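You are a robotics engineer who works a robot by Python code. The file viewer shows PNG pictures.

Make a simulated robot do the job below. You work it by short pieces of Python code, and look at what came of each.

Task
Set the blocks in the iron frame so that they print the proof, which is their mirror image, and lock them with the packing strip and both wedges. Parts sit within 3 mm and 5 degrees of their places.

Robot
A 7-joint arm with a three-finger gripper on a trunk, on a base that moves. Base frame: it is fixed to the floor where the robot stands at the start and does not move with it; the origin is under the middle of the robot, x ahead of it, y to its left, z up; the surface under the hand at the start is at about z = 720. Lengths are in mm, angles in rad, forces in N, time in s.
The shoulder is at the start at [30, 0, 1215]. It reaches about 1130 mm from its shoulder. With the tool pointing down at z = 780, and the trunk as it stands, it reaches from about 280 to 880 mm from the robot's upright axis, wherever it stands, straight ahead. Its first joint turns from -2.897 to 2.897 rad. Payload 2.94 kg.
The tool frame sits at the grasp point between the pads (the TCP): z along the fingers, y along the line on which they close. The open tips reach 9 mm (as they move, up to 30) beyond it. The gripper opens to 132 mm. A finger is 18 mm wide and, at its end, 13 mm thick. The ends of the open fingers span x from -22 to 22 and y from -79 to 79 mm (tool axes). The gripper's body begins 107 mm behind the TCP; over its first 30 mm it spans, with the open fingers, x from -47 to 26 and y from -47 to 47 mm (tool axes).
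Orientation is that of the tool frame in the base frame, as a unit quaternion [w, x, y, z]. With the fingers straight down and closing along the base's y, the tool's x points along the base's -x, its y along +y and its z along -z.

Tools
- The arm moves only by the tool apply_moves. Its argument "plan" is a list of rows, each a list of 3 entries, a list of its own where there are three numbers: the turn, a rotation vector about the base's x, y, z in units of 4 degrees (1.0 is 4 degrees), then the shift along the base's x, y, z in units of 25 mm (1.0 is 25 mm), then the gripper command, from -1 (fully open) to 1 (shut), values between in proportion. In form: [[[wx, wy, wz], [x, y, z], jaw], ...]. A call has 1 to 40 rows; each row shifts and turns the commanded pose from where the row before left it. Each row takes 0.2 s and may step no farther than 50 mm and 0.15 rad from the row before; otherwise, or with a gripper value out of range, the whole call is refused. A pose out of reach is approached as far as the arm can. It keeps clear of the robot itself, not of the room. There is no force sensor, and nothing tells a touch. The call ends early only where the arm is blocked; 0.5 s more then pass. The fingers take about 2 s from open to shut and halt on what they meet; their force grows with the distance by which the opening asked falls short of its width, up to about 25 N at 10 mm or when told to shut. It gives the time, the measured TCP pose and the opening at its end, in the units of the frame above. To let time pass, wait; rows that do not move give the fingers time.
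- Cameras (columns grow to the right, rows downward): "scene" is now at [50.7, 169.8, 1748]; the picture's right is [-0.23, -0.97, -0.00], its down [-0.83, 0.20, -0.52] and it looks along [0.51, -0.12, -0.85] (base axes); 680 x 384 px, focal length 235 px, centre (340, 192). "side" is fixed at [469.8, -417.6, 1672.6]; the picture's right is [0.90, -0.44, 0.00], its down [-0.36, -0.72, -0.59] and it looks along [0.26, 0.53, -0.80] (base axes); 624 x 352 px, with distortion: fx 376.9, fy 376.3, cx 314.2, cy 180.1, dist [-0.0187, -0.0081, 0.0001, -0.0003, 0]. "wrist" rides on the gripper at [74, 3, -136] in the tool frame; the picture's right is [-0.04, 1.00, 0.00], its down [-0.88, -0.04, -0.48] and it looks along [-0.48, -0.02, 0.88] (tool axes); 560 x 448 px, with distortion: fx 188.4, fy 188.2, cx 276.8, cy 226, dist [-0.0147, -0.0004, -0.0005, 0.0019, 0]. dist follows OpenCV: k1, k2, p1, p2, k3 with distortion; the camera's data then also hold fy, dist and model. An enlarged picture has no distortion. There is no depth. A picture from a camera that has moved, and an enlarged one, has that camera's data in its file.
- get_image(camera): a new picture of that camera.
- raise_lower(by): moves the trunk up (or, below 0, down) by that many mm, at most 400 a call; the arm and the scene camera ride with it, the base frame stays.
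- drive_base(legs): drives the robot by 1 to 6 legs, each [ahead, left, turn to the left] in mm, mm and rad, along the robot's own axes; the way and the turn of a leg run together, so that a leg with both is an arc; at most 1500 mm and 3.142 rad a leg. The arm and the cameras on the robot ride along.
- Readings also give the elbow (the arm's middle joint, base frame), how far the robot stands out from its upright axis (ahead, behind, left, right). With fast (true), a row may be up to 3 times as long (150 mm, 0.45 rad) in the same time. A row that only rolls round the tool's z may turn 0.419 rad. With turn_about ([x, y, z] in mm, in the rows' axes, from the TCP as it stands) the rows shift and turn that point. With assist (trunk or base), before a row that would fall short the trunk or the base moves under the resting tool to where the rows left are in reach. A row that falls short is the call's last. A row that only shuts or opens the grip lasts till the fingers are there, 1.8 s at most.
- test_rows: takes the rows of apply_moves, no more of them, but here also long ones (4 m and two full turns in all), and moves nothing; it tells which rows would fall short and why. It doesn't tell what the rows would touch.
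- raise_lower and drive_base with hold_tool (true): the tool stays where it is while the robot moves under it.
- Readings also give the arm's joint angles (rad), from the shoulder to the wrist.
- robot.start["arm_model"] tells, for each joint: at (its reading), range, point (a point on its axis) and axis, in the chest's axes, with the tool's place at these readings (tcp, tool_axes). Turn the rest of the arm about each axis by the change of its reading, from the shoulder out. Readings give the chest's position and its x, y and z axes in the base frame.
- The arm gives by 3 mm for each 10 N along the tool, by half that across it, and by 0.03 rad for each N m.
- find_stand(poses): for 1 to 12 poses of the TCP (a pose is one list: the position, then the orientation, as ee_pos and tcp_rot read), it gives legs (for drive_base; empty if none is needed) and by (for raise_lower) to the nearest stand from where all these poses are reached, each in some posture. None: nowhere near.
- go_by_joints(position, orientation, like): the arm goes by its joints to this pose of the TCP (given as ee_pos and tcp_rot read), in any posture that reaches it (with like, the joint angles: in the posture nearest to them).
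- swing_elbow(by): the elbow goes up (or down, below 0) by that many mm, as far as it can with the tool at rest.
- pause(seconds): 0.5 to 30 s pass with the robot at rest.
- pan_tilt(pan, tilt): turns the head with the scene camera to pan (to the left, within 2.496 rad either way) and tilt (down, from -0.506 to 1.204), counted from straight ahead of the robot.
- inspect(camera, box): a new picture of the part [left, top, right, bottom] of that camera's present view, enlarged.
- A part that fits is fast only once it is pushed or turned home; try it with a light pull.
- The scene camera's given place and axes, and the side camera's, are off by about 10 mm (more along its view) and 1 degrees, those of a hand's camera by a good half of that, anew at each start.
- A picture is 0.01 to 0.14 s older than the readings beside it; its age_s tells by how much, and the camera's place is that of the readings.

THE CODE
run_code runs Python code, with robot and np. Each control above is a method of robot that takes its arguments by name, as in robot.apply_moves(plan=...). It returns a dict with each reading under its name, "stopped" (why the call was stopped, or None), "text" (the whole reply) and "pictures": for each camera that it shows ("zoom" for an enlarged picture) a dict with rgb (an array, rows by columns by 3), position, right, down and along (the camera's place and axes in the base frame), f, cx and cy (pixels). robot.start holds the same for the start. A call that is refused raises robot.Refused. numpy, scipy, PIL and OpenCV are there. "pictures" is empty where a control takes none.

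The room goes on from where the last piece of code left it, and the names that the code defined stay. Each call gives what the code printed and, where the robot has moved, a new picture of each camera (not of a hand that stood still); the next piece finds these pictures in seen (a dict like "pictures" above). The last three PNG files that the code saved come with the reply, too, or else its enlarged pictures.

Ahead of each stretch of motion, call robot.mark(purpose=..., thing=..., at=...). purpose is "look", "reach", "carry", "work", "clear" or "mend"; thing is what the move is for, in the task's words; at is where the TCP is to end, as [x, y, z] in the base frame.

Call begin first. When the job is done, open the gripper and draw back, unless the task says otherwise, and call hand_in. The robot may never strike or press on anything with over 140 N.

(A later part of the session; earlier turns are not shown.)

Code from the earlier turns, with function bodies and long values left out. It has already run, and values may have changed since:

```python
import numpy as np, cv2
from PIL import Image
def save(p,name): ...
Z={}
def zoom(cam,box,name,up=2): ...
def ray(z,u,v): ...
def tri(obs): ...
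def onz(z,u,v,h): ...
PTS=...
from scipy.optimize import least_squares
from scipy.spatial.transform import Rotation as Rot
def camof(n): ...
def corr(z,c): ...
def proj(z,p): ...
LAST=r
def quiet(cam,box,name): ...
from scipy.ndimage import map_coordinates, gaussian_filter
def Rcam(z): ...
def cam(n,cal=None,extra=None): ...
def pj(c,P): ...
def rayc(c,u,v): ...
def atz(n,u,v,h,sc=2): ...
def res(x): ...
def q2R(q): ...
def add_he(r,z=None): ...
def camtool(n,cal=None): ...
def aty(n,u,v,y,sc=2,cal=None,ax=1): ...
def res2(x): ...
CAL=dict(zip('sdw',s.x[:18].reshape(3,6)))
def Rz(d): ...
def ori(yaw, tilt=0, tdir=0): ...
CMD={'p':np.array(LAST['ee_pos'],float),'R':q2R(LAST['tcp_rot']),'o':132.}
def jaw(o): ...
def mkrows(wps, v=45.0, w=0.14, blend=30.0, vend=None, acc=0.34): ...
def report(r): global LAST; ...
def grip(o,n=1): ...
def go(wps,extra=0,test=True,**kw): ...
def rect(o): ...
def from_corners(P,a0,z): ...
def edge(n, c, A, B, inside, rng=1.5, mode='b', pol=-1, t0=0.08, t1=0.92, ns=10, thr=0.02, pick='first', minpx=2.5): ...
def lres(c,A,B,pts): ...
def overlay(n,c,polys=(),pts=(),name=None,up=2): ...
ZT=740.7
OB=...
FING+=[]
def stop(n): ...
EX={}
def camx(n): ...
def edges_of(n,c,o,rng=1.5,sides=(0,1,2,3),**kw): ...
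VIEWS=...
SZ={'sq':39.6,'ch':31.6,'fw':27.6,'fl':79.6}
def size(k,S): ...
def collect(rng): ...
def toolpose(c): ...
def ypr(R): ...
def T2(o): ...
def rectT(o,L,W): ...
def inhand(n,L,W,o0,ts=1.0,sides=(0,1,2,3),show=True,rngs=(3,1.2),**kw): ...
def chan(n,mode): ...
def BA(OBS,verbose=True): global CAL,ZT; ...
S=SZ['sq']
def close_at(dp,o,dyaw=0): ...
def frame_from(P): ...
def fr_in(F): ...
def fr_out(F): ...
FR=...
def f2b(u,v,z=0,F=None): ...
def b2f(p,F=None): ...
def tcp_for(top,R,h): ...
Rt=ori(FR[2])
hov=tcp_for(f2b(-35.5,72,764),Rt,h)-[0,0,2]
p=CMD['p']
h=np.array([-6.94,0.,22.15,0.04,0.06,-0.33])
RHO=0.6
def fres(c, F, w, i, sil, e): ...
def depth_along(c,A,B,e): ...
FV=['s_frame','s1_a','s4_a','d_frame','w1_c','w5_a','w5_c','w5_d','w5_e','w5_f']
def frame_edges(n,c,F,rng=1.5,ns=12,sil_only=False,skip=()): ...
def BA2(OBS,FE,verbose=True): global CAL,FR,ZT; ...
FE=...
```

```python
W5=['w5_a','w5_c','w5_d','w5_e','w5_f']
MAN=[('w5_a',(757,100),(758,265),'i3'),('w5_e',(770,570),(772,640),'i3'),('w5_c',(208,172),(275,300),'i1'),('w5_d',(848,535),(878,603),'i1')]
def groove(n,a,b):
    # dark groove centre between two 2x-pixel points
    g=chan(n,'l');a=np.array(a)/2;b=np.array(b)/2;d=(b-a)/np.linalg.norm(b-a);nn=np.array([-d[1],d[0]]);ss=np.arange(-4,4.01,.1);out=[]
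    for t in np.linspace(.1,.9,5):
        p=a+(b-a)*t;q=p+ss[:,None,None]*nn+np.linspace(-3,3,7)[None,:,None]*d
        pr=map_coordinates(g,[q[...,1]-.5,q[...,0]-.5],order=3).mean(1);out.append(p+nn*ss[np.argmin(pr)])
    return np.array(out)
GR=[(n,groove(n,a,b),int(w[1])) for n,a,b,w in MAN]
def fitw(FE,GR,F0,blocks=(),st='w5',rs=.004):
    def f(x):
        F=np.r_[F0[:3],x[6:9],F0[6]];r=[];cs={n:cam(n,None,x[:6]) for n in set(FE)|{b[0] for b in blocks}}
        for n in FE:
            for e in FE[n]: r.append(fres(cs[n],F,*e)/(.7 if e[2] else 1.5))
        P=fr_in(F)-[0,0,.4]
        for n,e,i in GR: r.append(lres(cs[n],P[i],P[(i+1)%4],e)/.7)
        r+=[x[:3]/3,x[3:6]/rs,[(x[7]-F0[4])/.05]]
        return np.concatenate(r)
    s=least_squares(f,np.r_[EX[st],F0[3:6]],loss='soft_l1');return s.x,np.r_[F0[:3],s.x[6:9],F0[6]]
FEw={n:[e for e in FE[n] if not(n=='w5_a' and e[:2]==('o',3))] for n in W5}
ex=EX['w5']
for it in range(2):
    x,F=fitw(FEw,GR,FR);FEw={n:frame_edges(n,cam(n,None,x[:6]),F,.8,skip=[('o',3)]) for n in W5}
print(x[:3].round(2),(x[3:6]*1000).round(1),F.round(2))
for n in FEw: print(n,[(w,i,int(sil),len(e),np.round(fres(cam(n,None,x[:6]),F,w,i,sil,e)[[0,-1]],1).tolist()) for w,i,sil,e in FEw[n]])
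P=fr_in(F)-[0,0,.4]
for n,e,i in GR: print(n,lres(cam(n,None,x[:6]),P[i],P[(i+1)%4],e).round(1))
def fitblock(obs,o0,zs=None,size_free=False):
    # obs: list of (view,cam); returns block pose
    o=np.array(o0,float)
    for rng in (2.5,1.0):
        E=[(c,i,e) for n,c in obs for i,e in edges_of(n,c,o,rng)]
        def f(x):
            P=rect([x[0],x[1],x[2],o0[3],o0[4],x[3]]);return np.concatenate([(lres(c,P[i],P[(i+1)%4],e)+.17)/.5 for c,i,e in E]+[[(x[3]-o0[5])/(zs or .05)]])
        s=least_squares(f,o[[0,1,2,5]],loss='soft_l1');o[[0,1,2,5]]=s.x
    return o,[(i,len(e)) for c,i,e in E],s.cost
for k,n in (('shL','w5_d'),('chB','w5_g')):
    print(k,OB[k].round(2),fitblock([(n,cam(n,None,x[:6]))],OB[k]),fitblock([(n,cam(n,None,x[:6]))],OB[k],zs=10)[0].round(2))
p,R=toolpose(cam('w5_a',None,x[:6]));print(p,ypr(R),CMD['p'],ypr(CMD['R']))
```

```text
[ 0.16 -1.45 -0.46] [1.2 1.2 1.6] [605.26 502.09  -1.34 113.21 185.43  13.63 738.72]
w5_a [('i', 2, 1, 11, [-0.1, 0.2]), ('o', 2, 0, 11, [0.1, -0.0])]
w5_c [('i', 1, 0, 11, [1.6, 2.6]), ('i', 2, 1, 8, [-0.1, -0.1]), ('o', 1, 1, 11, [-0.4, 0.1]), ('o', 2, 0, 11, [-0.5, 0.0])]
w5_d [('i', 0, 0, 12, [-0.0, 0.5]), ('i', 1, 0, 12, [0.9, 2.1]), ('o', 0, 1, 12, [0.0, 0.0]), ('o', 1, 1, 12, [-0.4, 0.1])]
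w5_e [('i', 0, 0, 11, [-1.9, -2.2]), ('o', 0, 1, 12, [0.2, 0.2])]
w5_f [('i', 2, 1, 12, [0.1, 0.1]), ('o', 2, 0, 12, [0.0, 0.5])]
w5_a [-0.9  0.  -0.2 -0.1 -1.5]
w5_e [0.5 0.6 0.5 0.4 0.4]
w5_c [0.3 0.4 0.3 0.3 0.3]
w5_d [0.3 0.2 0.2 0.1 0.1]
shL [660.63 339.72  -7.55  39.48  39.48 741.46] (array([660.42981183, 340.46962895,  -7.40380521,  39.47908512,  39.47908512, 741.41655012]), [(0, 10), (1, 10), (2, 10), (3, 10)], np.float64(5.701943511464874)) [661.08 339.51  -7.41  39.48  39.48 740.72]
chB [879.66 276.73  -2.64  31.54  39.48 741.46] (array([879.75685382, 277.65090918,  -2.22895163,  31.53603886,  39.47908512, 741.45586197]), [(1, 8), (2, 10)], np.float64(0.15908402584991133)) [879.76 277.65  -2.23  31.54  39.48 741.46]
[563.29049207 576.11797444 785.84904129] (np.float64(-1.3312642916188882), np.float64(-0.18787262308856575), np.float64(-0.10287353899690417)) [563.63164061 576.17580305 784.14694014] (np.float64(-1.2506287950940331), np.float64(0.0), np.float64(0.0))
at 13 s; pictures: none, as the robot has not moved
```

```python
EX['w5']=x[:6].copy();FR=F.copy()
def BA2(OBS,FE,GR,verbose=True):
    global CAL,ZT,FR
    ks=sorted({o[1] for o in OBS});vs=sorted({o[0] for o in OBS}|set(FE)|{g[0] for g in GR});st=sorted({stop(n) for n in vs if n[0]!='d'})
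    def unpack(x):
        cal=dict(zip('sdw',x[:18].reshape(3,6)));S=x[18:22];zt=x[22];dy,dz=x[23:25];j=35
        ex=dict(zip(st,x[j:j+6*len(st)].reshape(-1,6)));j+=6*len(st)
        ob={k:np.r_[x[j+3*i:j+3*i+3],size(k,S),zt] for i,k in enumerate(ks)}
        return cal,S,zt,dy,dz,ex,ob,x[28:35]
    def f(x):
        cal,S,zt,dy,dz,ex,ob,F=unpack(x);cs={n:cam(n,cal,ex.get(stop(n))) for n in vs};Rc={k:rect(o) for k,o in ob.items()};r=[];bi=dict(zip('sdw',x[25:28]))
        for n,k,i,e in OBS: r.append((lres(cs[n],Rc[k][i],Rc[k][(i+1)%4],e)-bi[n[0]])/0.5)
        for n in FE:
            for e in FE[n]: r.append(fres(cs[n],F,*e)/(.7 if e[2] else 3))
        P=fr_in(F)-[0,0,.4]
        for n,e,i in GR: r.append(lres(cs[n],P[i],P[(i+1)%4],e)/.7)
        for c,s in zip(cal.values(),[1,1,.55]): r+=[c[:3]/(7*s),c[3:]/(0.012*s)]
        for e in ex.values(): r+=[e[:3]/1.0,e[3:]/.002]
        for n,u,v,p in FING: r.append((pj(camtool(n,cal),np.array(p,float)+[0,np.sign(p[1])*dy,dz])-[u/2,v/2])/2.0)
        r.append([dy/1,dz/.7,(zt-741)/4]);r.append(x[25:28]/.3)
        return np.concatenate(r)
    x0=np.r_[CAL['s'],CAL['d'],CAL['w'],list(SZ.values()),ZT,0,0,0,0,0,FR,np.ravel([EX.get(s,np.zeros(6)) for s in st]),np.ravel([OB[k][:3] for k in ks])]
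    s=least_squares(f,x0,loss='soft_l1',x_scale='jac',max_nfev=60)
    cal,S,zt,dy,dz,ex,ob,FR=unpack(s.x);CAL=cal;ZT=zt;EX.update(ex);OB.update(ob);SZ.update(zip(SZ,S))
    if verbose:
        print('cal',{k:v.round(4) for k,v in cal.items()},'S',S.round(2),'zt',zt,dy,dz,'bias',s.x[25:28],'cost',s.cost,s.nfev,'\nFR',FR.round(2))
        for k,e in ex.items(): print(k,e[:3].round(2),(e[3:]*1000).round(1))
        for k,o in ob.items(): print(k,o.round(2))
        for n in FE: print(n,[(w,i,int(sil),len(e),round(float(fres(camx(n),FR,w,i,sil,e).mean()),2)) for w,i,sil,e in FE[n]])
FE={n:frame_edges(n,camx(n),FR,1.5,sil_only=True,skip=[('o',3)] if n in('s1_a','s4_a') else []) for n in FV[:5]}
FE.update({n:[e for e in FEw[n] if e[2]] for n in W5})
OBS=collect(1.8)
BA2(OBS,FE,GR)
print([(n,k,i,round(float(lres(camx(n),rect(OB[k])[i],rect(OB[k])[(i+1)%4],e).mean()),1)) for n,k,i,e in OBS if n[:2]=='w5'])
S=SZ['sq'];h=inhand('w4_a',S,S,h,ts=2,show=False)
def gaps(c,h,L,W,hh=21.3):
    p,R=toolpose(c);top=rectT(h,L,W);bot=top+T2(h)@[0,0,hh]
    T=np.array([b2f(p+R@q) for q in top]);B=np.array([b2f(p+R@q) for q in bot])
    return T,B
T,B=gaps(camx('w5_a'),h,S,S);print(B.round(2),FR[3]/2,FR[4]/2)
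p,R=toolpose(camx('w5_a'));print(p-CMD['p'],ypr(R))
```

```text
cal {'s': array([ 0.2397, -1.2447, -3.3657,  0.0046, -0.0041, -0.0109]), 'd': array([ 2.7726, -4.0213,  1.0272,  0.0073,  0.0076,  0.003 ]), 'w': array([ 4.8422, -0.2753,  4.9824, -0.0063, -0.0047,  0.0071])} S [39.52 31.57 27.55 79.47] zt 740.9021055842342 0.3444434735127055 -0.051677486750770864 bias [-0.11243128 -0.16058752 -0.18468207] cost 85.75150450301142 14 
FR [604.87 503.07  -1.33 113.27 185.76  13.74 738.51]
s [-0.01  0.06  0.25] [ 0.1 -0.   0.1]
s1 [-0.13 -0.08 -0.21] [-0.1 -0.2 -0.1]
s2 [ 0.14 -0.17 -0.1 ] [-0.  0.  0.]
s4 [-0.    0.2   0.14] [-0.   0.   0.3]
w0 [0.09 0.27 1.09] [-0.3 -0.6 -0.2]
w1 [-0.14  0.09 -0.61] [ 0.8  0.6 -0.5]
w2 [-0.62 -0.36 -0.52] [ 0.1 -0.5 -0.6]
w3 [ 1.34 -0.07  0.45] [-0.9 -1.4  0.3]
w5 [-0.3   0.01 -0.25] [-0.1  1.6  0.1]
chB [880.15 277.8   -2.54  31.57  39.52 740.9 ]
chF [551.12  14.26  -3.78  31.57  39.52 740.9 ]
fiB [841.78  37.2   -5.57  27.55  79.47 740.9 ]
fiF [563.33 -62.44 -15.31  27.55  79.47 740.9 ]
shL [660.45 340.65  -7.35  39.52  39.52 740.9 ]
shR [699.66   0.26 -66.36  39.52  39.52 740.9 ]
stB [868.4  127.68 -21.06  39.52  39.52 740.9 ]
stF [ 570.26 -160.94   -8.43   39.52   39.52  740.9 ]
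stF2 [ 517.27 -122.56   -8.33   39.52   39.52  740.9 ]
s_frame [('i', 1, 1, 7, -0.38), ('i', 2, 1, 10, 0.01), ('o', 0, 1, 12, 0.05), ('o', 3, 1, 12, 0.06)]
s1_a [('i', 2, 1, 12, -0.04), ('o', 0, 1, 12, 0.04), ('o', 1, 1, 12, 0.12)]
s4_a [('i', 2, 1, 12, 0.01), ('o', 0, 1, 12, 0.1), ('o', 1, 1, 12, 0.12)]
d_frame [('i', 1, 1, 8, -0.09), ('i', 2, 1, 9, 0.01), ('o', 0, 1, 12, 0.07), ('o', 3, 1, 12, -0.04)]
w1_c [('i', 1, 1, 8, 0.09), ('i', 2, 1, 12, -0.16), ('o', 0, 1, 11, -0.25), ('o', 3, 1, 12, 0.06)]
w5_a [('i', 2, 1, 11, -0.02)]
w5_c [('i', 2, 1, 8, 0.04), ('o', 1, 1, 11, -0.01)]
w5_d [('o', 0, 1, 12, -0.08), ('o', 1, 1, 12, -0.15)]
w5_e [('o', 0, 1, 12, 0.07)]
w5_f [('i', 2, 1, 12, 0.05)]
[('w5_d', 'shL', 0, -0.1), ('w5_d', 'shL', 1, -0.1), ('w5_d', 'shL', 2, -0.1), ('w5_d', 'shL', 3, -0.1), ('w5_g', 'chB', 1, -0.2), ('w5_g', 'chB', 2, -0.1)]
in tool frame [-6.89  0.01 22.1   0.08  0.05 -0.3 ] [(0, 10, 0.01), (1, 4, -0.05), (2, 10, 0.01), (3, 8, -0.02)]
[[-56.67  92.9  742.5 ]
 [-56.78  53.38 742.67]
 [-17.27  53.27 742.73]
 [-17.15  92.78 742.57]] 56.63340232748153 92.8816857399599
[-0.86667213  1.12895898  1.89761867] (np.float64(-1.416504214066145), np.float64(-0.20946730731080504), np.float64(-0.1765236978393233))
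at 13 s; pictures: none, as the robot has not moved
```

```python
def dF(du,dv,dz=0): return Rz(FR[2])@np.array([du,dv,dz],float)
def lower(d1,d2,dz1,dz2,dyaw=0,o=None):
    p=CMD['p'].copy();R=Rz(dyaw)@CMD['R'];o=CMD['o']
    return go([(p+dF(d1[0],d1[1],-min(1,dz1/3)),R,o),(p+dF(d1[0],d1[1],-dz1),R,o),(p+dF(d2[0],d2[1],-dz2),R,o)],v=4.,blend=1,acc=.5)
rows,poses=mkrows([(CMD['p']+dF(.8,-.8,-1),CMD['R'],33),(CMD['p']+dF(.8,-.8,-10),CMD['R'],33),(CMD['p']+dF(.4,-.35,-16.5),CMD['R'],33)],v=4.,blend=1,acc=.5)
print([ (q[0]-CMD['p']).round(2).tolist() for q in poses])
r=lower((.8,-.8),(.4,-.35),10,16.5)
def patshift(n0,n1,poly):
    c=camtool(n0);q=pj(c,poly).astype(np.int32);m=np.zeros(Z[n0]['rgb'].shape[:2],np.uint8);cv2.fillPoly(m,[q],1)
    def nrm(n):
        g=np.log(Z[n]['rgb'][...,0].astype(np.float32)+10);return (g-cv2.GaussianBlur(g,(0,0),6)).astype(np.float32)
    Wm=np.eye(2,3,dtype=np.float32)
    cc,Wm=cv2.findTransformECC(nrm(n0),nrm(n1),Wm,cv2.MOTION_AFFINE,(3,100,1e-6),m,3)
    q=pj(c,poly);d=q@Wm[:,:2].T+Wm[:,2]-q;print('pattern shift px',d.round(1).tolist(),round(cc,3));return d
quiet('wrist',[225,165,325,245],'w6_a')
d=patshift('w4_a','w6_a',rectT(h,S-4,S-4))
Image.fromarray(Z['w6_a']['rgb']).resize((1120,890),Image.LANCZOS).save('v.png')
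```

```text
[[0.74, -0.77, -1.28], [0.78, -0.82, -4.66], [0.78, -0.82, -8.05], [0.7, -0.72, -11.44], [0.49, -0.48, -14.81], [0.39, -0.36, -16.5]]
t 14.4 pos [563.4, 575.2, 769.9] err [-0.6 -0.6  2.3] rot err deg [ 0.    0.   -0.12] open 39.7 stopped None q [-0.565, 0.497, 0.768, 1.663, -0.005, 0.209, 0.595]
pattern shift px [[0.1, 0.4], [-0.2, 0.3], [-0.1, 0.3], [0.2, 0.4]] 0.991
at 14 s; pictures: scene, wrist, side, v.png
```

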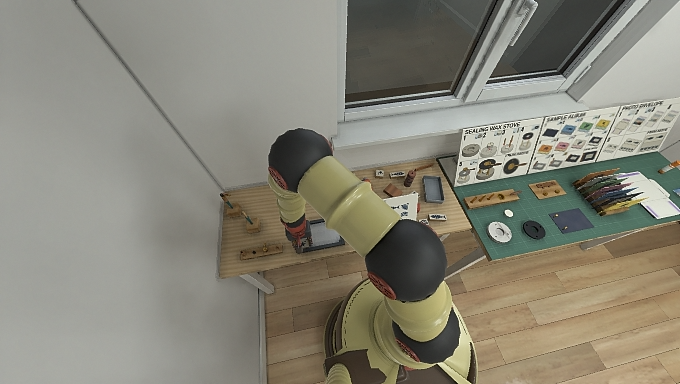

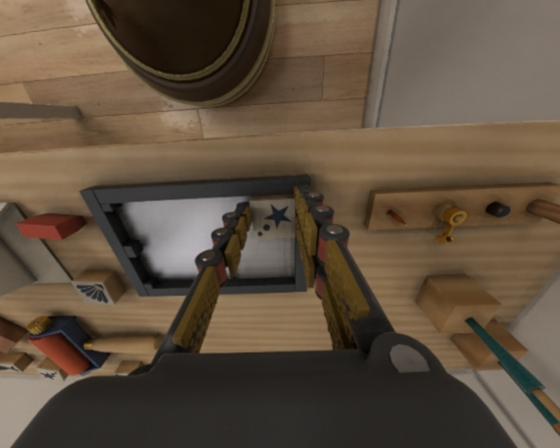

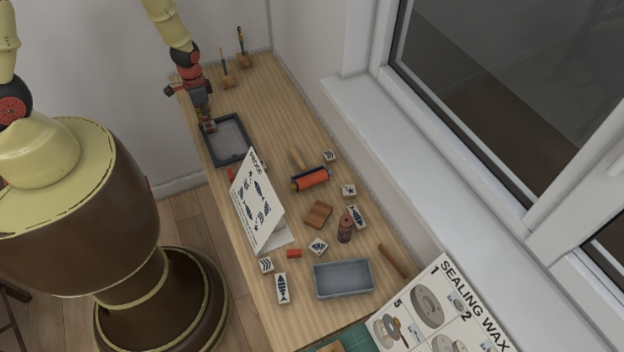

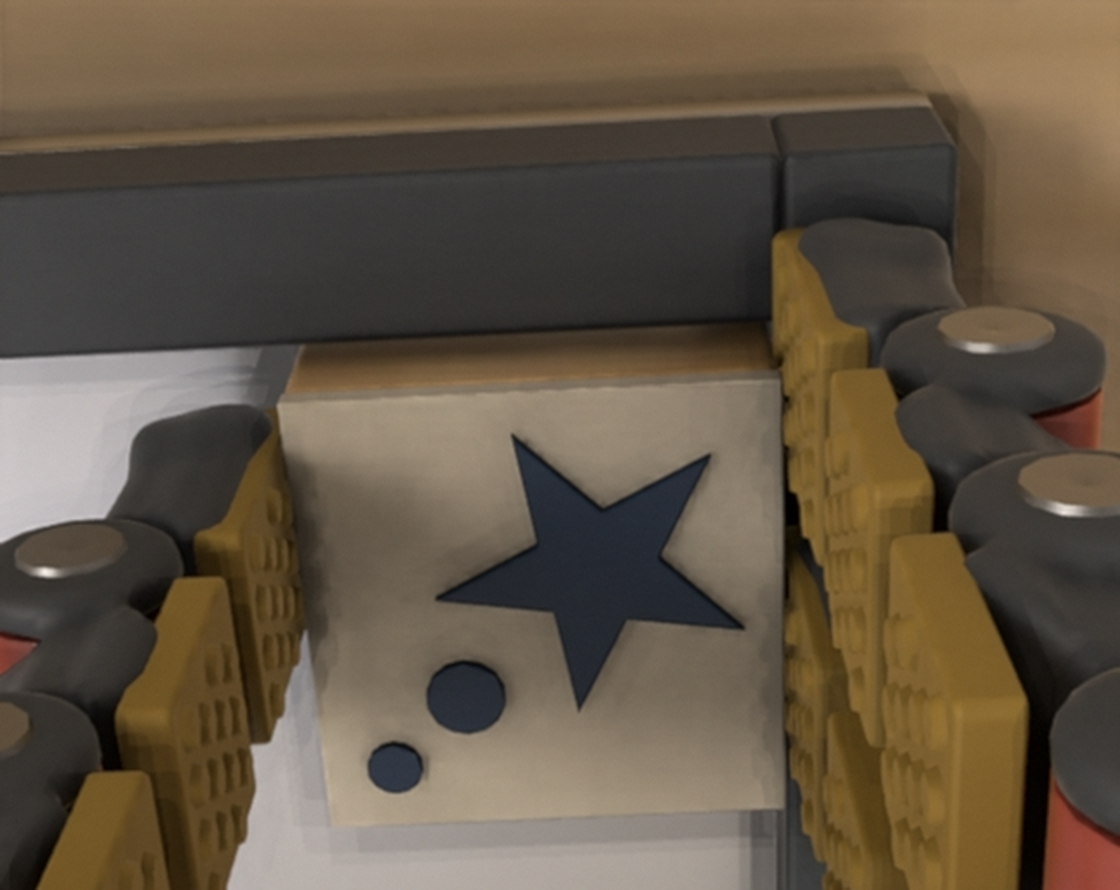

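```python
robot.mark(purpose='clear',thing='star block',at=list(CMD['p']))
r=grip(48)
def hitbox(o,X,R,c,hs):
    # does segment o->X cross box (centre c, axes R, half sizes hs)
    a=(o-c)@R;b=(X-c)@R;d=b-a;d=np.where(np.abs(d)<1e-9,1e-9,d)
    t1=(-hs-a)/d;t2=(hs-a)/d;lo=np.minimum(t1,t2).max(-1);hi=np.maximum(t1,t2).min(-1)
    return (lo<hi)&(lo<.997)&(hi>0)
PLACED={}
HELD=None
def occluders(c,opening,held=None,skip=None):
    p,R=toolpose(c);hw=opening/2;B=[]
    def tb(x0,x1,y0,y1,z0,z1): B.append((R,p+R@np.array([(x0+x1)/2,(y0+y1)/2,(z0+z1)/2]),np.abs([x1-x0,y1-y0,z1-z0])/2))
    tb(-24,24,hw-1,hw+15,8,31);tb(-25,25,hw-1,hw+24,-50,10);tb(-25,25,min(hw,18)-1,max(hw+24,42),-110,-50)
    tb(-11,11,-hw+1,-hw-15,8,31);tb(-12,12,-hw+1,-hw-24,-50,10);tb(-12,12,-min(hw,18)+1,-max(hw+24,42),-110,-50)
    tb(-47,28,-55,55,-170,-104)
    if held is not None:
        hh,L,W,H=held;B.append((R@T2(hh),p+R@(np.array(hh[:3])+T2(hh)@[0,0,H/2]),np.array([L/2+.7,W/2+.7,H/2+.7])))
    for k,o in PLACED.items():
        if k!=skip: B.append((Rz(o[2]),np.array([o[0],o[1],o[5]-10]),np.array([o[3]/2+.1,o[4]/2+.1,10.])))
    return B
def vis_runs(n,c,A,B,occ,minlen=6):
    H,W=Z[n]['rgb'].shape[:2];t=np.linspace(0,1,201);X=A+(B-A)*t[:,None];q=pj(c,X)
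    m=(q[:,0]>10)&(q[:,0]<W-10)&(q[:,1]>10)&(q[:,1]<H-10)&((X-c[0])@c[1][:,2]>20)
    for R,ce,hs in occ: m&=~hitbox(c[0],X,R,ce,hs)
    out=[];i=0
    while i<len(m):
        if m[i]:
            j=i
            while j+1<len(m) and m[j+1]: j+=1
            if np.linalg.norm(X[j]-X[i])>=minlen: out.append((X[i],X[j]))
            i=j+1
        else: i+=1
    return out
NS=[6]
def shots(tag,pts=None,w=110):
    # enlarged wrist pictures that cover the given base-frame points
    z=robot.get_image(camera='wrist')['pictures']['wrist'];Z[tag+'_full']=z;c=cam(tag+'_full')
    q=pj(c,np.array(pts));ok=(q[:,0]>0)&(q[:,0]<560)&(q[:,1]>0)&(q[:,1]<400);q=q[ok];names=[];h_=w*.8
    while len(q):
        best=None
        for a in q:
            for fx in (.15,.5,.85):
                for fy in (.15,.5,.85):
                    l=np.clip(a[0]-fx*w,0,560-w);t=np.clip(a[1]-fy*h_,0,448-h_)
                    m=(q[:,0]>=l+min(8,l))&(q[:,0]<=l+w-min(8,560-l-w))&(q[:,1]>=t+min(8,t))&(q[:,1]<=t+h_-8)
                    if best is None or m.sum()>best[0]: best=(m.sum(),l,t,m)
        _,l,t,m=best
        if not m.any(): break
        nm='%s_%d'%(tag,len(names)+1);quiet('wrist',[int(l),int(t),int(l+w),int(t+h_)],nm);names.append(nm);q=q[~m]
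    return names
def frame_pts():
    P=rect([FR[0],FR[1],FR[2],FR[3]+FR[5],FR[4]+FR[5],FR[6]]);return np.concatenate([P[i]+(P[(i+1)%4]-P[i])*np.linspace(0,1,6)[:,None] for i in range(4)])
def frame_obs(n,c,occ,rng):
    out=[];gr=[];ce=np.array([FR[0],FR[1],FR[6]])
    for w,P in (('i',fr_in(FR)),('o',fr_out(FR))):
        for i in range(4):
            A,B=P[i],P[(i+1)%4];nrm=(A+B)/2-ce;nrm/=np.linalg.norm(nrm);off=nrm@(c[0]-A)
            if not((off>4) if w=='i' else (off<-2)): continue
            if w=='i' and i==1: continue
            d=(B-A)/np.linalg.norm(B-A);A2=A+d*2;B2=B-d*2
            if w=='i' and i==0: B2=B-d*28
            if w=='i' and i==2: A2=A+d*28
            sh=nrm*(-1.5 if w=='i' else 1.5)
            for a,b in vis_runs(n,c,A2+sh,B2+sh,occ):
                a=a-sh;b=b-sh;ns=int(np.clip(np.linalg.norm(b-a)/4,4,14))
                e=edge(n,c,a,b,ce,rng,'l',-1 if w=='i' else 1,0,1,ns,.03,'max')
                if len(e): out.append((w,i,True,e))
    for su in (1,-1):
        for sv,i in ((1,3),(-1,1)):
            a=f2b(su*(FR[3]/2+1),sv*FR[4]/2,FR[6]-.4);b=f2b(su*(FR[3]/2+FR[5]-1),sv*FR[4]/2,FR[6]-.4)
            for a,b in vis_runs(n,c,a,b,occ,7):
                g=chan(n,'l');qa,qb=pj(c,np.array([a,b]));d=(qb-qa)/np.linalg.norm(qb-qa);nn=np.array([-d[1],d[0]]);rp=max(3,rng*c[2]/np.linalg.norm(a-c[0]));ss=np.arange(-rp,rp,.1);e=[]
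                for t in np.linspace(.12,.88,4):
                    p=qa+(qb-qa)*t;q=p+ss[:,None,None]*nn+np.linspace(-4,4,9)[None,:,None]*d
                    pr=map_coordinates(g,[q[...,1]-.5,q[...,0]-.5],order=3).mean(1);k=np.argmin(pr)
                    if 3<k<len(ss)-4 and min(pr[0],pr[-1])-pr[k]>.03: e.append(p+nn*ss[k])
                if len(e)>=3: gr.append((np.array(e),i))
    return out,gr
OFF=np.array([-.5,.6,1.8])
def prior_ex(n):
    # camera pose expected from the commanded pose
    ct=camtool(n);R=Rot.from_rotvec(ROFF).as_matrix()@CMD['R'];p=CMD['p']+OFF;c=cam(n)
    return np.r_[p+R@ct[0]-c[0],Rot.from_matrix(R@ct[1]@c[1].T).as_rotvec()]
ROFF=np.radians([-.05,.1,-.15])
def locate(names,held=None,blocks=None,show=None,rngs=(2.5,1.0),use_frame=True):
    st=stop(names[0]);e0=prior_ex(names[0])*.7;x=e0.copy();op=LAST['opening'];blocks=blocks or {}
    for rng in rngs:
        FO={};BO=[]
        for n in names:
            c=cam(n,None,x);occ=occluders(c,op,held)
            FO[n]=frame_obs(n,c,occ,rng) if use_frame else ([],[])
            for k,o in blocks.items(): BO+=[(n,rect(o),i,e) for i,e in block_obs(n,c,o,occluders(c,op,held,k),rng)]
        P=fr_in(FR)-[0,0,.4]
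        def f(x):
            r=[(x[:3]-e0[:3])/1.0,(x[3:]-e0[3:])/.003]
            cs={n:cam(n,None,x) for n in names}
            for n in names:
                r+=[fres(cs[n],FR,*e)/.6 for e in FO[n][0]]+[lres(cs[n],P[i],P[(i+1)%4],e)/.7 for e,i in FO[n][1]]
            for n,Q,i,e in BO: r.append((lres(cs[n],Q[i],Q[(i+1)%4],e)+.18)/.6)
            return np.concatenate(r)
        s=least_squares(f,x,loss='cauchy' if rng<2 else 'soft_l1');x=s.x
    EX[st]=x;c=camx(names[0]);p,R=toolpose(c)
    J=s.jac;sd=np.sqrt(np.diag(np.linalg.inv(J.T@J)))
    print('tool-cmd',(p-CMD['p']).round(2),'rot deg',np.degrees(Rot.from_matrix(R@CMD['R'].T).as_rotvec()).round(2),'sd',sd[:3].round(2))
    print('  ',[(n[-1],w+str(i),len(e),round(float(fres(camx(n),FR,w,i,sl,e).mean()),1)) for n in names for w,i,sl,e in FO[n][0]],[(n[-1],'g%d'%i,round(float(lres(camx(n),P[i],P[(i+1)%4],e).mean()),1)) for n in names for e,i in FO[n][1]],[(n[-1],'b%d'%i,round(float(lres(camx(n),Q[i],Q[(i+1)%4],e).mean()),1)) for n,Q,i,e in BO])
    return p,R
def block_obs(n,c,o,occ,rng,mode='b',pols=(-1,)):
    P=rect(o);ce=P.mean(0);out=[]
    for i in range(4):
        A,B=P[i],P[(i+1)%4];d=(B-A)/np.linalg.norm(B-A);up=np.array([0,0,.3])
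        for a,b in vis_runs(n,c,A+d*2+up,B-d*2+up,occ):
            ns=int(np.clip(np.linalg.norm(b-a)/3,4,12));best=np.zeros((0,2))
            for pol in pols:
                e=edge(n,c,a-up,b-up,ce,rng,mode,pol,0,1,ns,.02,'first')
                if len(e)>len(best)+1: best=e
            if len(best): out.append((i,best))
    return out
def measure(names,k,o0,held=None,zs=.05,rngs=(1.5,.7),show=None,**kw):
    o=np.array(o0,float);op=LAST['opening']
    for rng in rngs:
        E=[(n,i,e) for n in names for i,e in block_obs(n,camx(n),o,occluders(camx(n),op,held,k),rng,**kw)]
        cs={n:camx(n) for n in names}
        def f(x):
            P=rect([x[0],x[1],x[2],o0[3],o0[4],x[3]]);return np.concatenate([(lres(cs[n],P[i],P[(i+1)%4],e)+.18)/.5 for n,i,e in E]+[[(x[3]-o0[5])/zs],(x[:3]-np.array(o0[:3]))/3])
        s=least_squares(f,o[[0,1,2,5]],loss='cauchy' if rng<1 else 'soft_l1');o[[0,1,2,5]]=s.x
    P=rect(o);Q=np.array([b2f(q) for q in P])
    print(k,o.round(2),'u %.2f..%.2f v %.2f..%.2f yaw %.2f'%(Q[:,0].min(),Q[:,0].max(),Q[:,1].min(),Q[:,1].max(),o[2]-FR[2]),[(n[-1],i,len(e),round(float(lres(cs[n],P[i],P[(i+1)%4],e).mean()),1)) for n,i,e in E])
    if show: overlay(show,cs[show],[P,fr_in(FR)],[e for n,i,e in E if n==show])
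    return o
def slot(u,v,L,W,z): p=f2b(u,v);return np.array([p[0],p[1],FR[2],L,W,z])
PLACED['NL']=slot(-36.5,72.8,S,S,741.8)
quiet('wrist',[225,165,325,245],'w7_a');N=['w7_a']+shots('w7',frame_pts())
p,R=locate(N,blocks={'shL':OB['shL']})
PLACED['NL']=measure(['w7_a'],'NL',PLACED['NL'],zs=3,show='w7_a',pols=(-1,1))
```

```text
t 15.2 pos [563.1, 575.0, 769.7] err [-0.9 -0.8  2.1] rot err deg [ 0.11 -0.   -0.12] open 47.8 stopped None q [-0.564, 0.497, 0.768, 1.663, 0.002, 0.208, 0.586]
tool-cmd [-0.44  0.6   2.63] rot deg [-0.01  0.17 -0.08] sd [0.1  0.1  0.11]
   [('a', 'i2', 5, 0.0), ('1', 'o0', 14, 0.0), ('2', 'o0', 4, 0.3), ('2', 'o1', 11, -0.0), ('3', 'i2', 12, 0.0), ('3', 'o1', 13, -0.1), ('4', 'i2', 10, 0.0)] [('a', 'g3', -0.1), ('1', 'g3', 0.6), ('2', 'g1', -0.2), ('3', 'g1', -0.0), ('4', 'g3', 0.0)] [('2', 'b3', -0.2)]
NL [569.96 576.28  -1.28  39.52  39.52 747.24] u -56.37..-16.82 v 52.61..92.15 yaw 0.04 [('a', 0, 7, -2.6), ('a', 1, 7, -0.1), ('a', 2, 10, -0.3), ('a', 3, 11, -0.1)]
at 15 s; pictures: scene, wrist, side, w7_a_o.png
```

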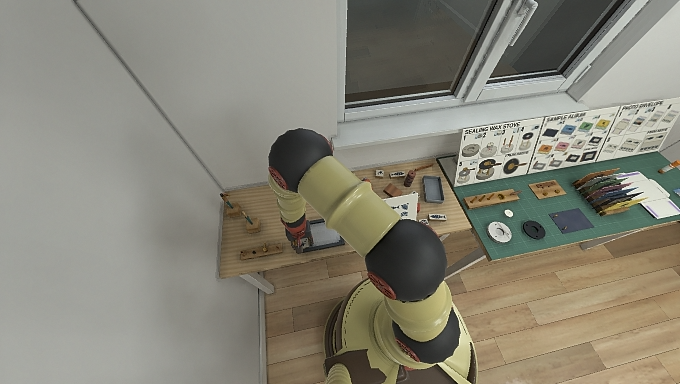

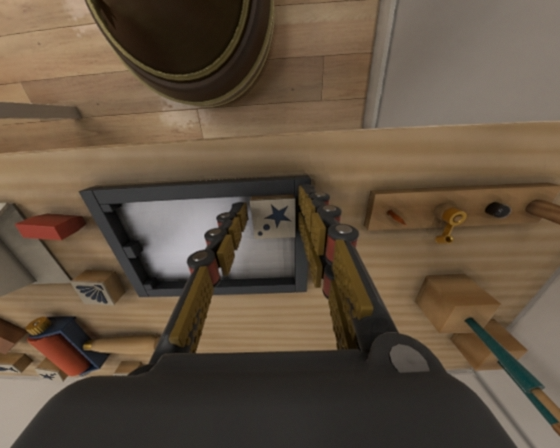

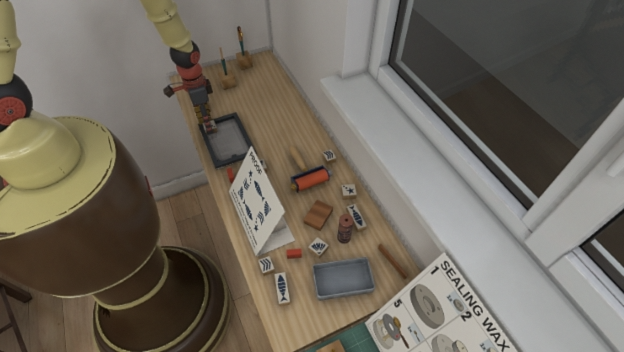

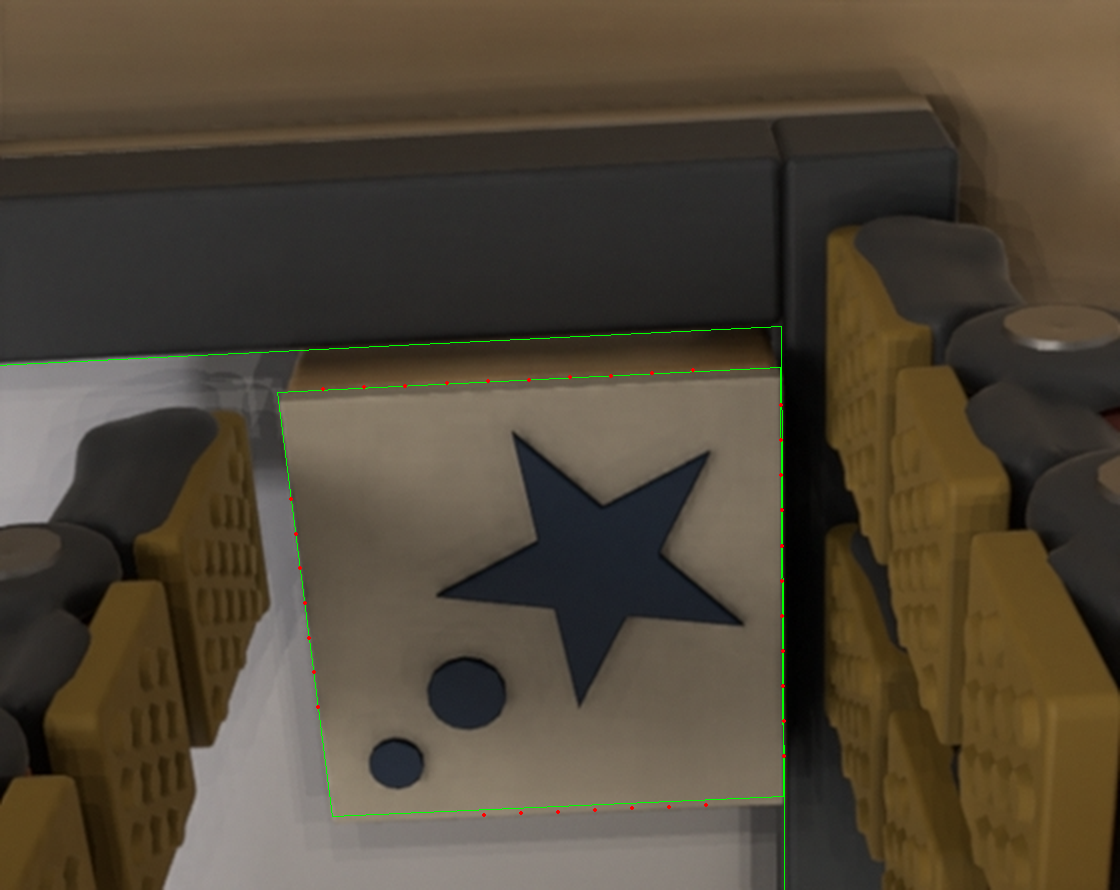

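```python
def on_plane_f(n,u,v,ax,val,sc=2):
    o,d=rayc(camx(n),u/sc,v/sc);o=b2f(o);d=Rz(FR[2]).T@d;return o+d*(val-o[ax])/d[ax]
print('far wall foot',on_plane_f('w5_e',700,491,0,FR[3]/2),on_plane_f('w5_e',300,504,0,FR[3]/2))
print('right wall foot',on_plane_f('w5_c',500,520,1,-FR[4]/2))
print('near outer foot',on_plane_f('w5_a',500,102,0,-FR[3]/2-FR[5]),on_plane_f('w5_a',500,88,0,-FR[3]/2-FR[5]))
print('left wall foot in side cam',on_plane_f('d_frame',440,172,1,FR[4]/2))
# block height
o=OB['shL'];c=camx('w5_d');
for u,v in [(370,342),(300,339)]:
    p0,d=rayc(c,u/2,v/2);nrm=Rz(o[2])@[-1,0,0];q=np.array([o[0],o[1],0])+nrm*o[3]/2;print('shell foot',p0+d*((q-p0)@nrm)/(d@nrm))
for u,v in [(573,450)]:
    p0,d=rayc(c,u/2,v/2);nrm=Rz(o[2])@[0,1,0];q=np.array([o[0],o[1],0])+nrm*o[3]/2;print('shell foot',p0+d*((q-p0)@nrm)/(d@nrm))
# lugs
for n,pts in {'w5_c':[(284,310),(377,306),(412,381),(318,384),(506,750),(590,744),(642,857),(560,860)],'w5_d':[(821,484),(893,479),(917,526),(843,529)]}.items():
    print(n,[on_plane_f(n,u,v,2,FR[6]-.3)[:2].round(1).tolist() for u,v in pts])
zoom('side',[185,105,245,139],'d7_a')
```

```text
far wall foot [ 56.63340233  85.30367133 725.71548779] [ 56.63340233  36.88738416 725.30974766]
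right wall foot [-27.7954516  -92.88168574 725.26567301]
near outer foot [-70.36853523  70.48046871 726.57738302] [-70.36853523  70.26871722 721.06858552]
left wall foot in side cam [ -1.69365636  92.88168574 724.20183019]
shell foot [640.90826554 343.63212116 719.48235496]
shell foot [639.78889663 334.95818897 719.47367433]
shell foot [660.83291209 360.5222121  718.99210738]
w5_c [[-56.3, -92.1], [-56.2, -83.1], [-48.6, -83.2], [-48.8, -92.4], [-7.1, -92.2], [-7.4, -83.0], [7.2, -83.3], [7.2, -92.4]]
w5_d [[49.2, -92.2], [48.8, -83.2], [56.5, -83.1], [56.6, -92.3]]
d7_a (350, 624, 3) 3851.2 1327.5 771.2
at 15 s; pictures: d7_a.png
```

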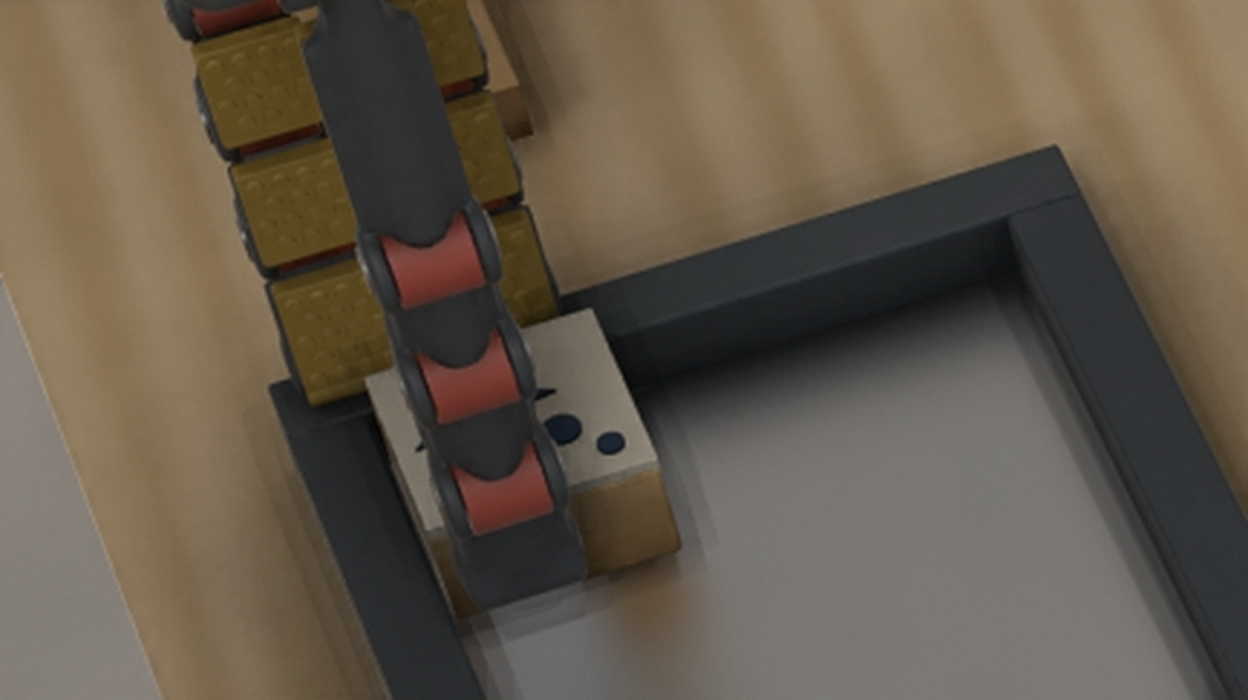

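```python
PLACED['NL']=measure(['w7_a'],'NL',PLACED['NL']+[.4,0,0,0,0,0],zs=3,rngs=(.6,.4),pols=(-1,1))
zoom('side',[140,30,240,130],'d7_b')
p7,R7=toolpose(camx('w7_a'));p1,R1=toolpose(camx('w1_a'));p0_,R0_=toolpose(camx('w0_a'))
def toolbox(x0,x1,y0,y1,z0,z1):
    return [np.array([[x0,y0,z],[x1,y0,z],[x1,y1,z],[x0,y1,z]]) for z in (z0,z1)]+[np.array([[x0,y,z0],[x1,y,z0],[x1,y,z1],[x0,y,z1]]) for y in (y0,y1)]
def circ(r,z): a=np.linspace(0,2*np.pi,24);return np.c_[r*np.cos(a),r*np.sin(a),np.full(24,z)]
G=toolbox(-26,26,-47,47,-107,-165)+toolbox(-50,-26,-20,20,-125,-165)+[circ(36,-180),circ(36,-210),circ(45,-268)]
overlay('d_grip',camx('d_grip'),[p1+g@R1.T for g in G]);overlay('d7_b',camx('d7_b'),[p7+g@R7.T for g in G])
def tri2(obs):
    A=np.zeros((3,3));b=np.zeros(3)
    for n,u,v in obs:
        o,d=rayc(camx(n),u/2,v/2);M=np.eye(3)-np.outer(d,d);A+=M;b+=M@o
    return np.linalg.solve(A,b)
print('sill top',tri2(PTS['sill']),'low corner',tri2([('s_sill',171,385),('d_sill',213,262)]),'wall',tri2(PTS['sillwall']))
for u,v in [(171,385),(600,324),(1100,254)]:
    o,d=rayc(camx('s_sill'),u/2,v/2);print('sill low edge',o+d*(948-o[2])/d[2])
for u,v in [(180,358),(600,298),(1100,227)]:
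    o,d=rayc(camx('s_sill'),u/2,v/2);print('sill top edge',o+d*(975-o[2])/d[2])
print('brayer',tri2([('s_back',340,296),('d_back',592,283)]),tri2([('s_back',438,240),('d_back',700,350)]))
for k in ('cardTL','cardTR','cardBL','cardBR','roll','str_1','str_2'): print(k,tri2(PTS[k]).round(1))
```

```text
NL [570.83 576.25  -1.26  39.52  39.52 746.83] u -55.51..-15.94 v 52.59..92.16 yaw 0.07 [('a', 0, 9, 0.2), ('a', 1, 7, -0.5), ('a', 2, 11, -0.0), ('a', 3, 11, -0.3)]
d7_b (350, 624, 3) 1303.1 743.8 523.9
sill top [890.62236652 368.38421751 973.40150075] low corner [890.27466402 368.05341064 948.60860421] wall [948.14317163 341.93862903 979.38442371]
sill low edge [893.54090817 369.223504   948.        ]
sill low edge [887.22212336 103.22645973 948.        ]
sill low edge [ 878.45588838 -224.32413723  948.        ]
sill top edge [886.43513438 356.33014837 975.        ]
sill top edge [881.17432047 101.75845012 975.        ]
sill top edge [ 874.17051199 -218.7351295   975.        ]
brayer [839.4821004  248.65233003 742.67825681] [853.89658325 211.42435585 746.20714554]
cardTL [635.9 294.1 888.9]
cardTR [632.5  55.  887.7]
cardBL [541.4 296.6 724.8]
cardBR [537.   56.8 724.4]
roll [781.6   1.  818.8]
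str_1 [857.4 -68.9 739.8]
str_2 [ 872.  -179.1  738.8]
at 15 s; pictures: d7_b.png, d_grip_o.png, d7_b_o.png
```

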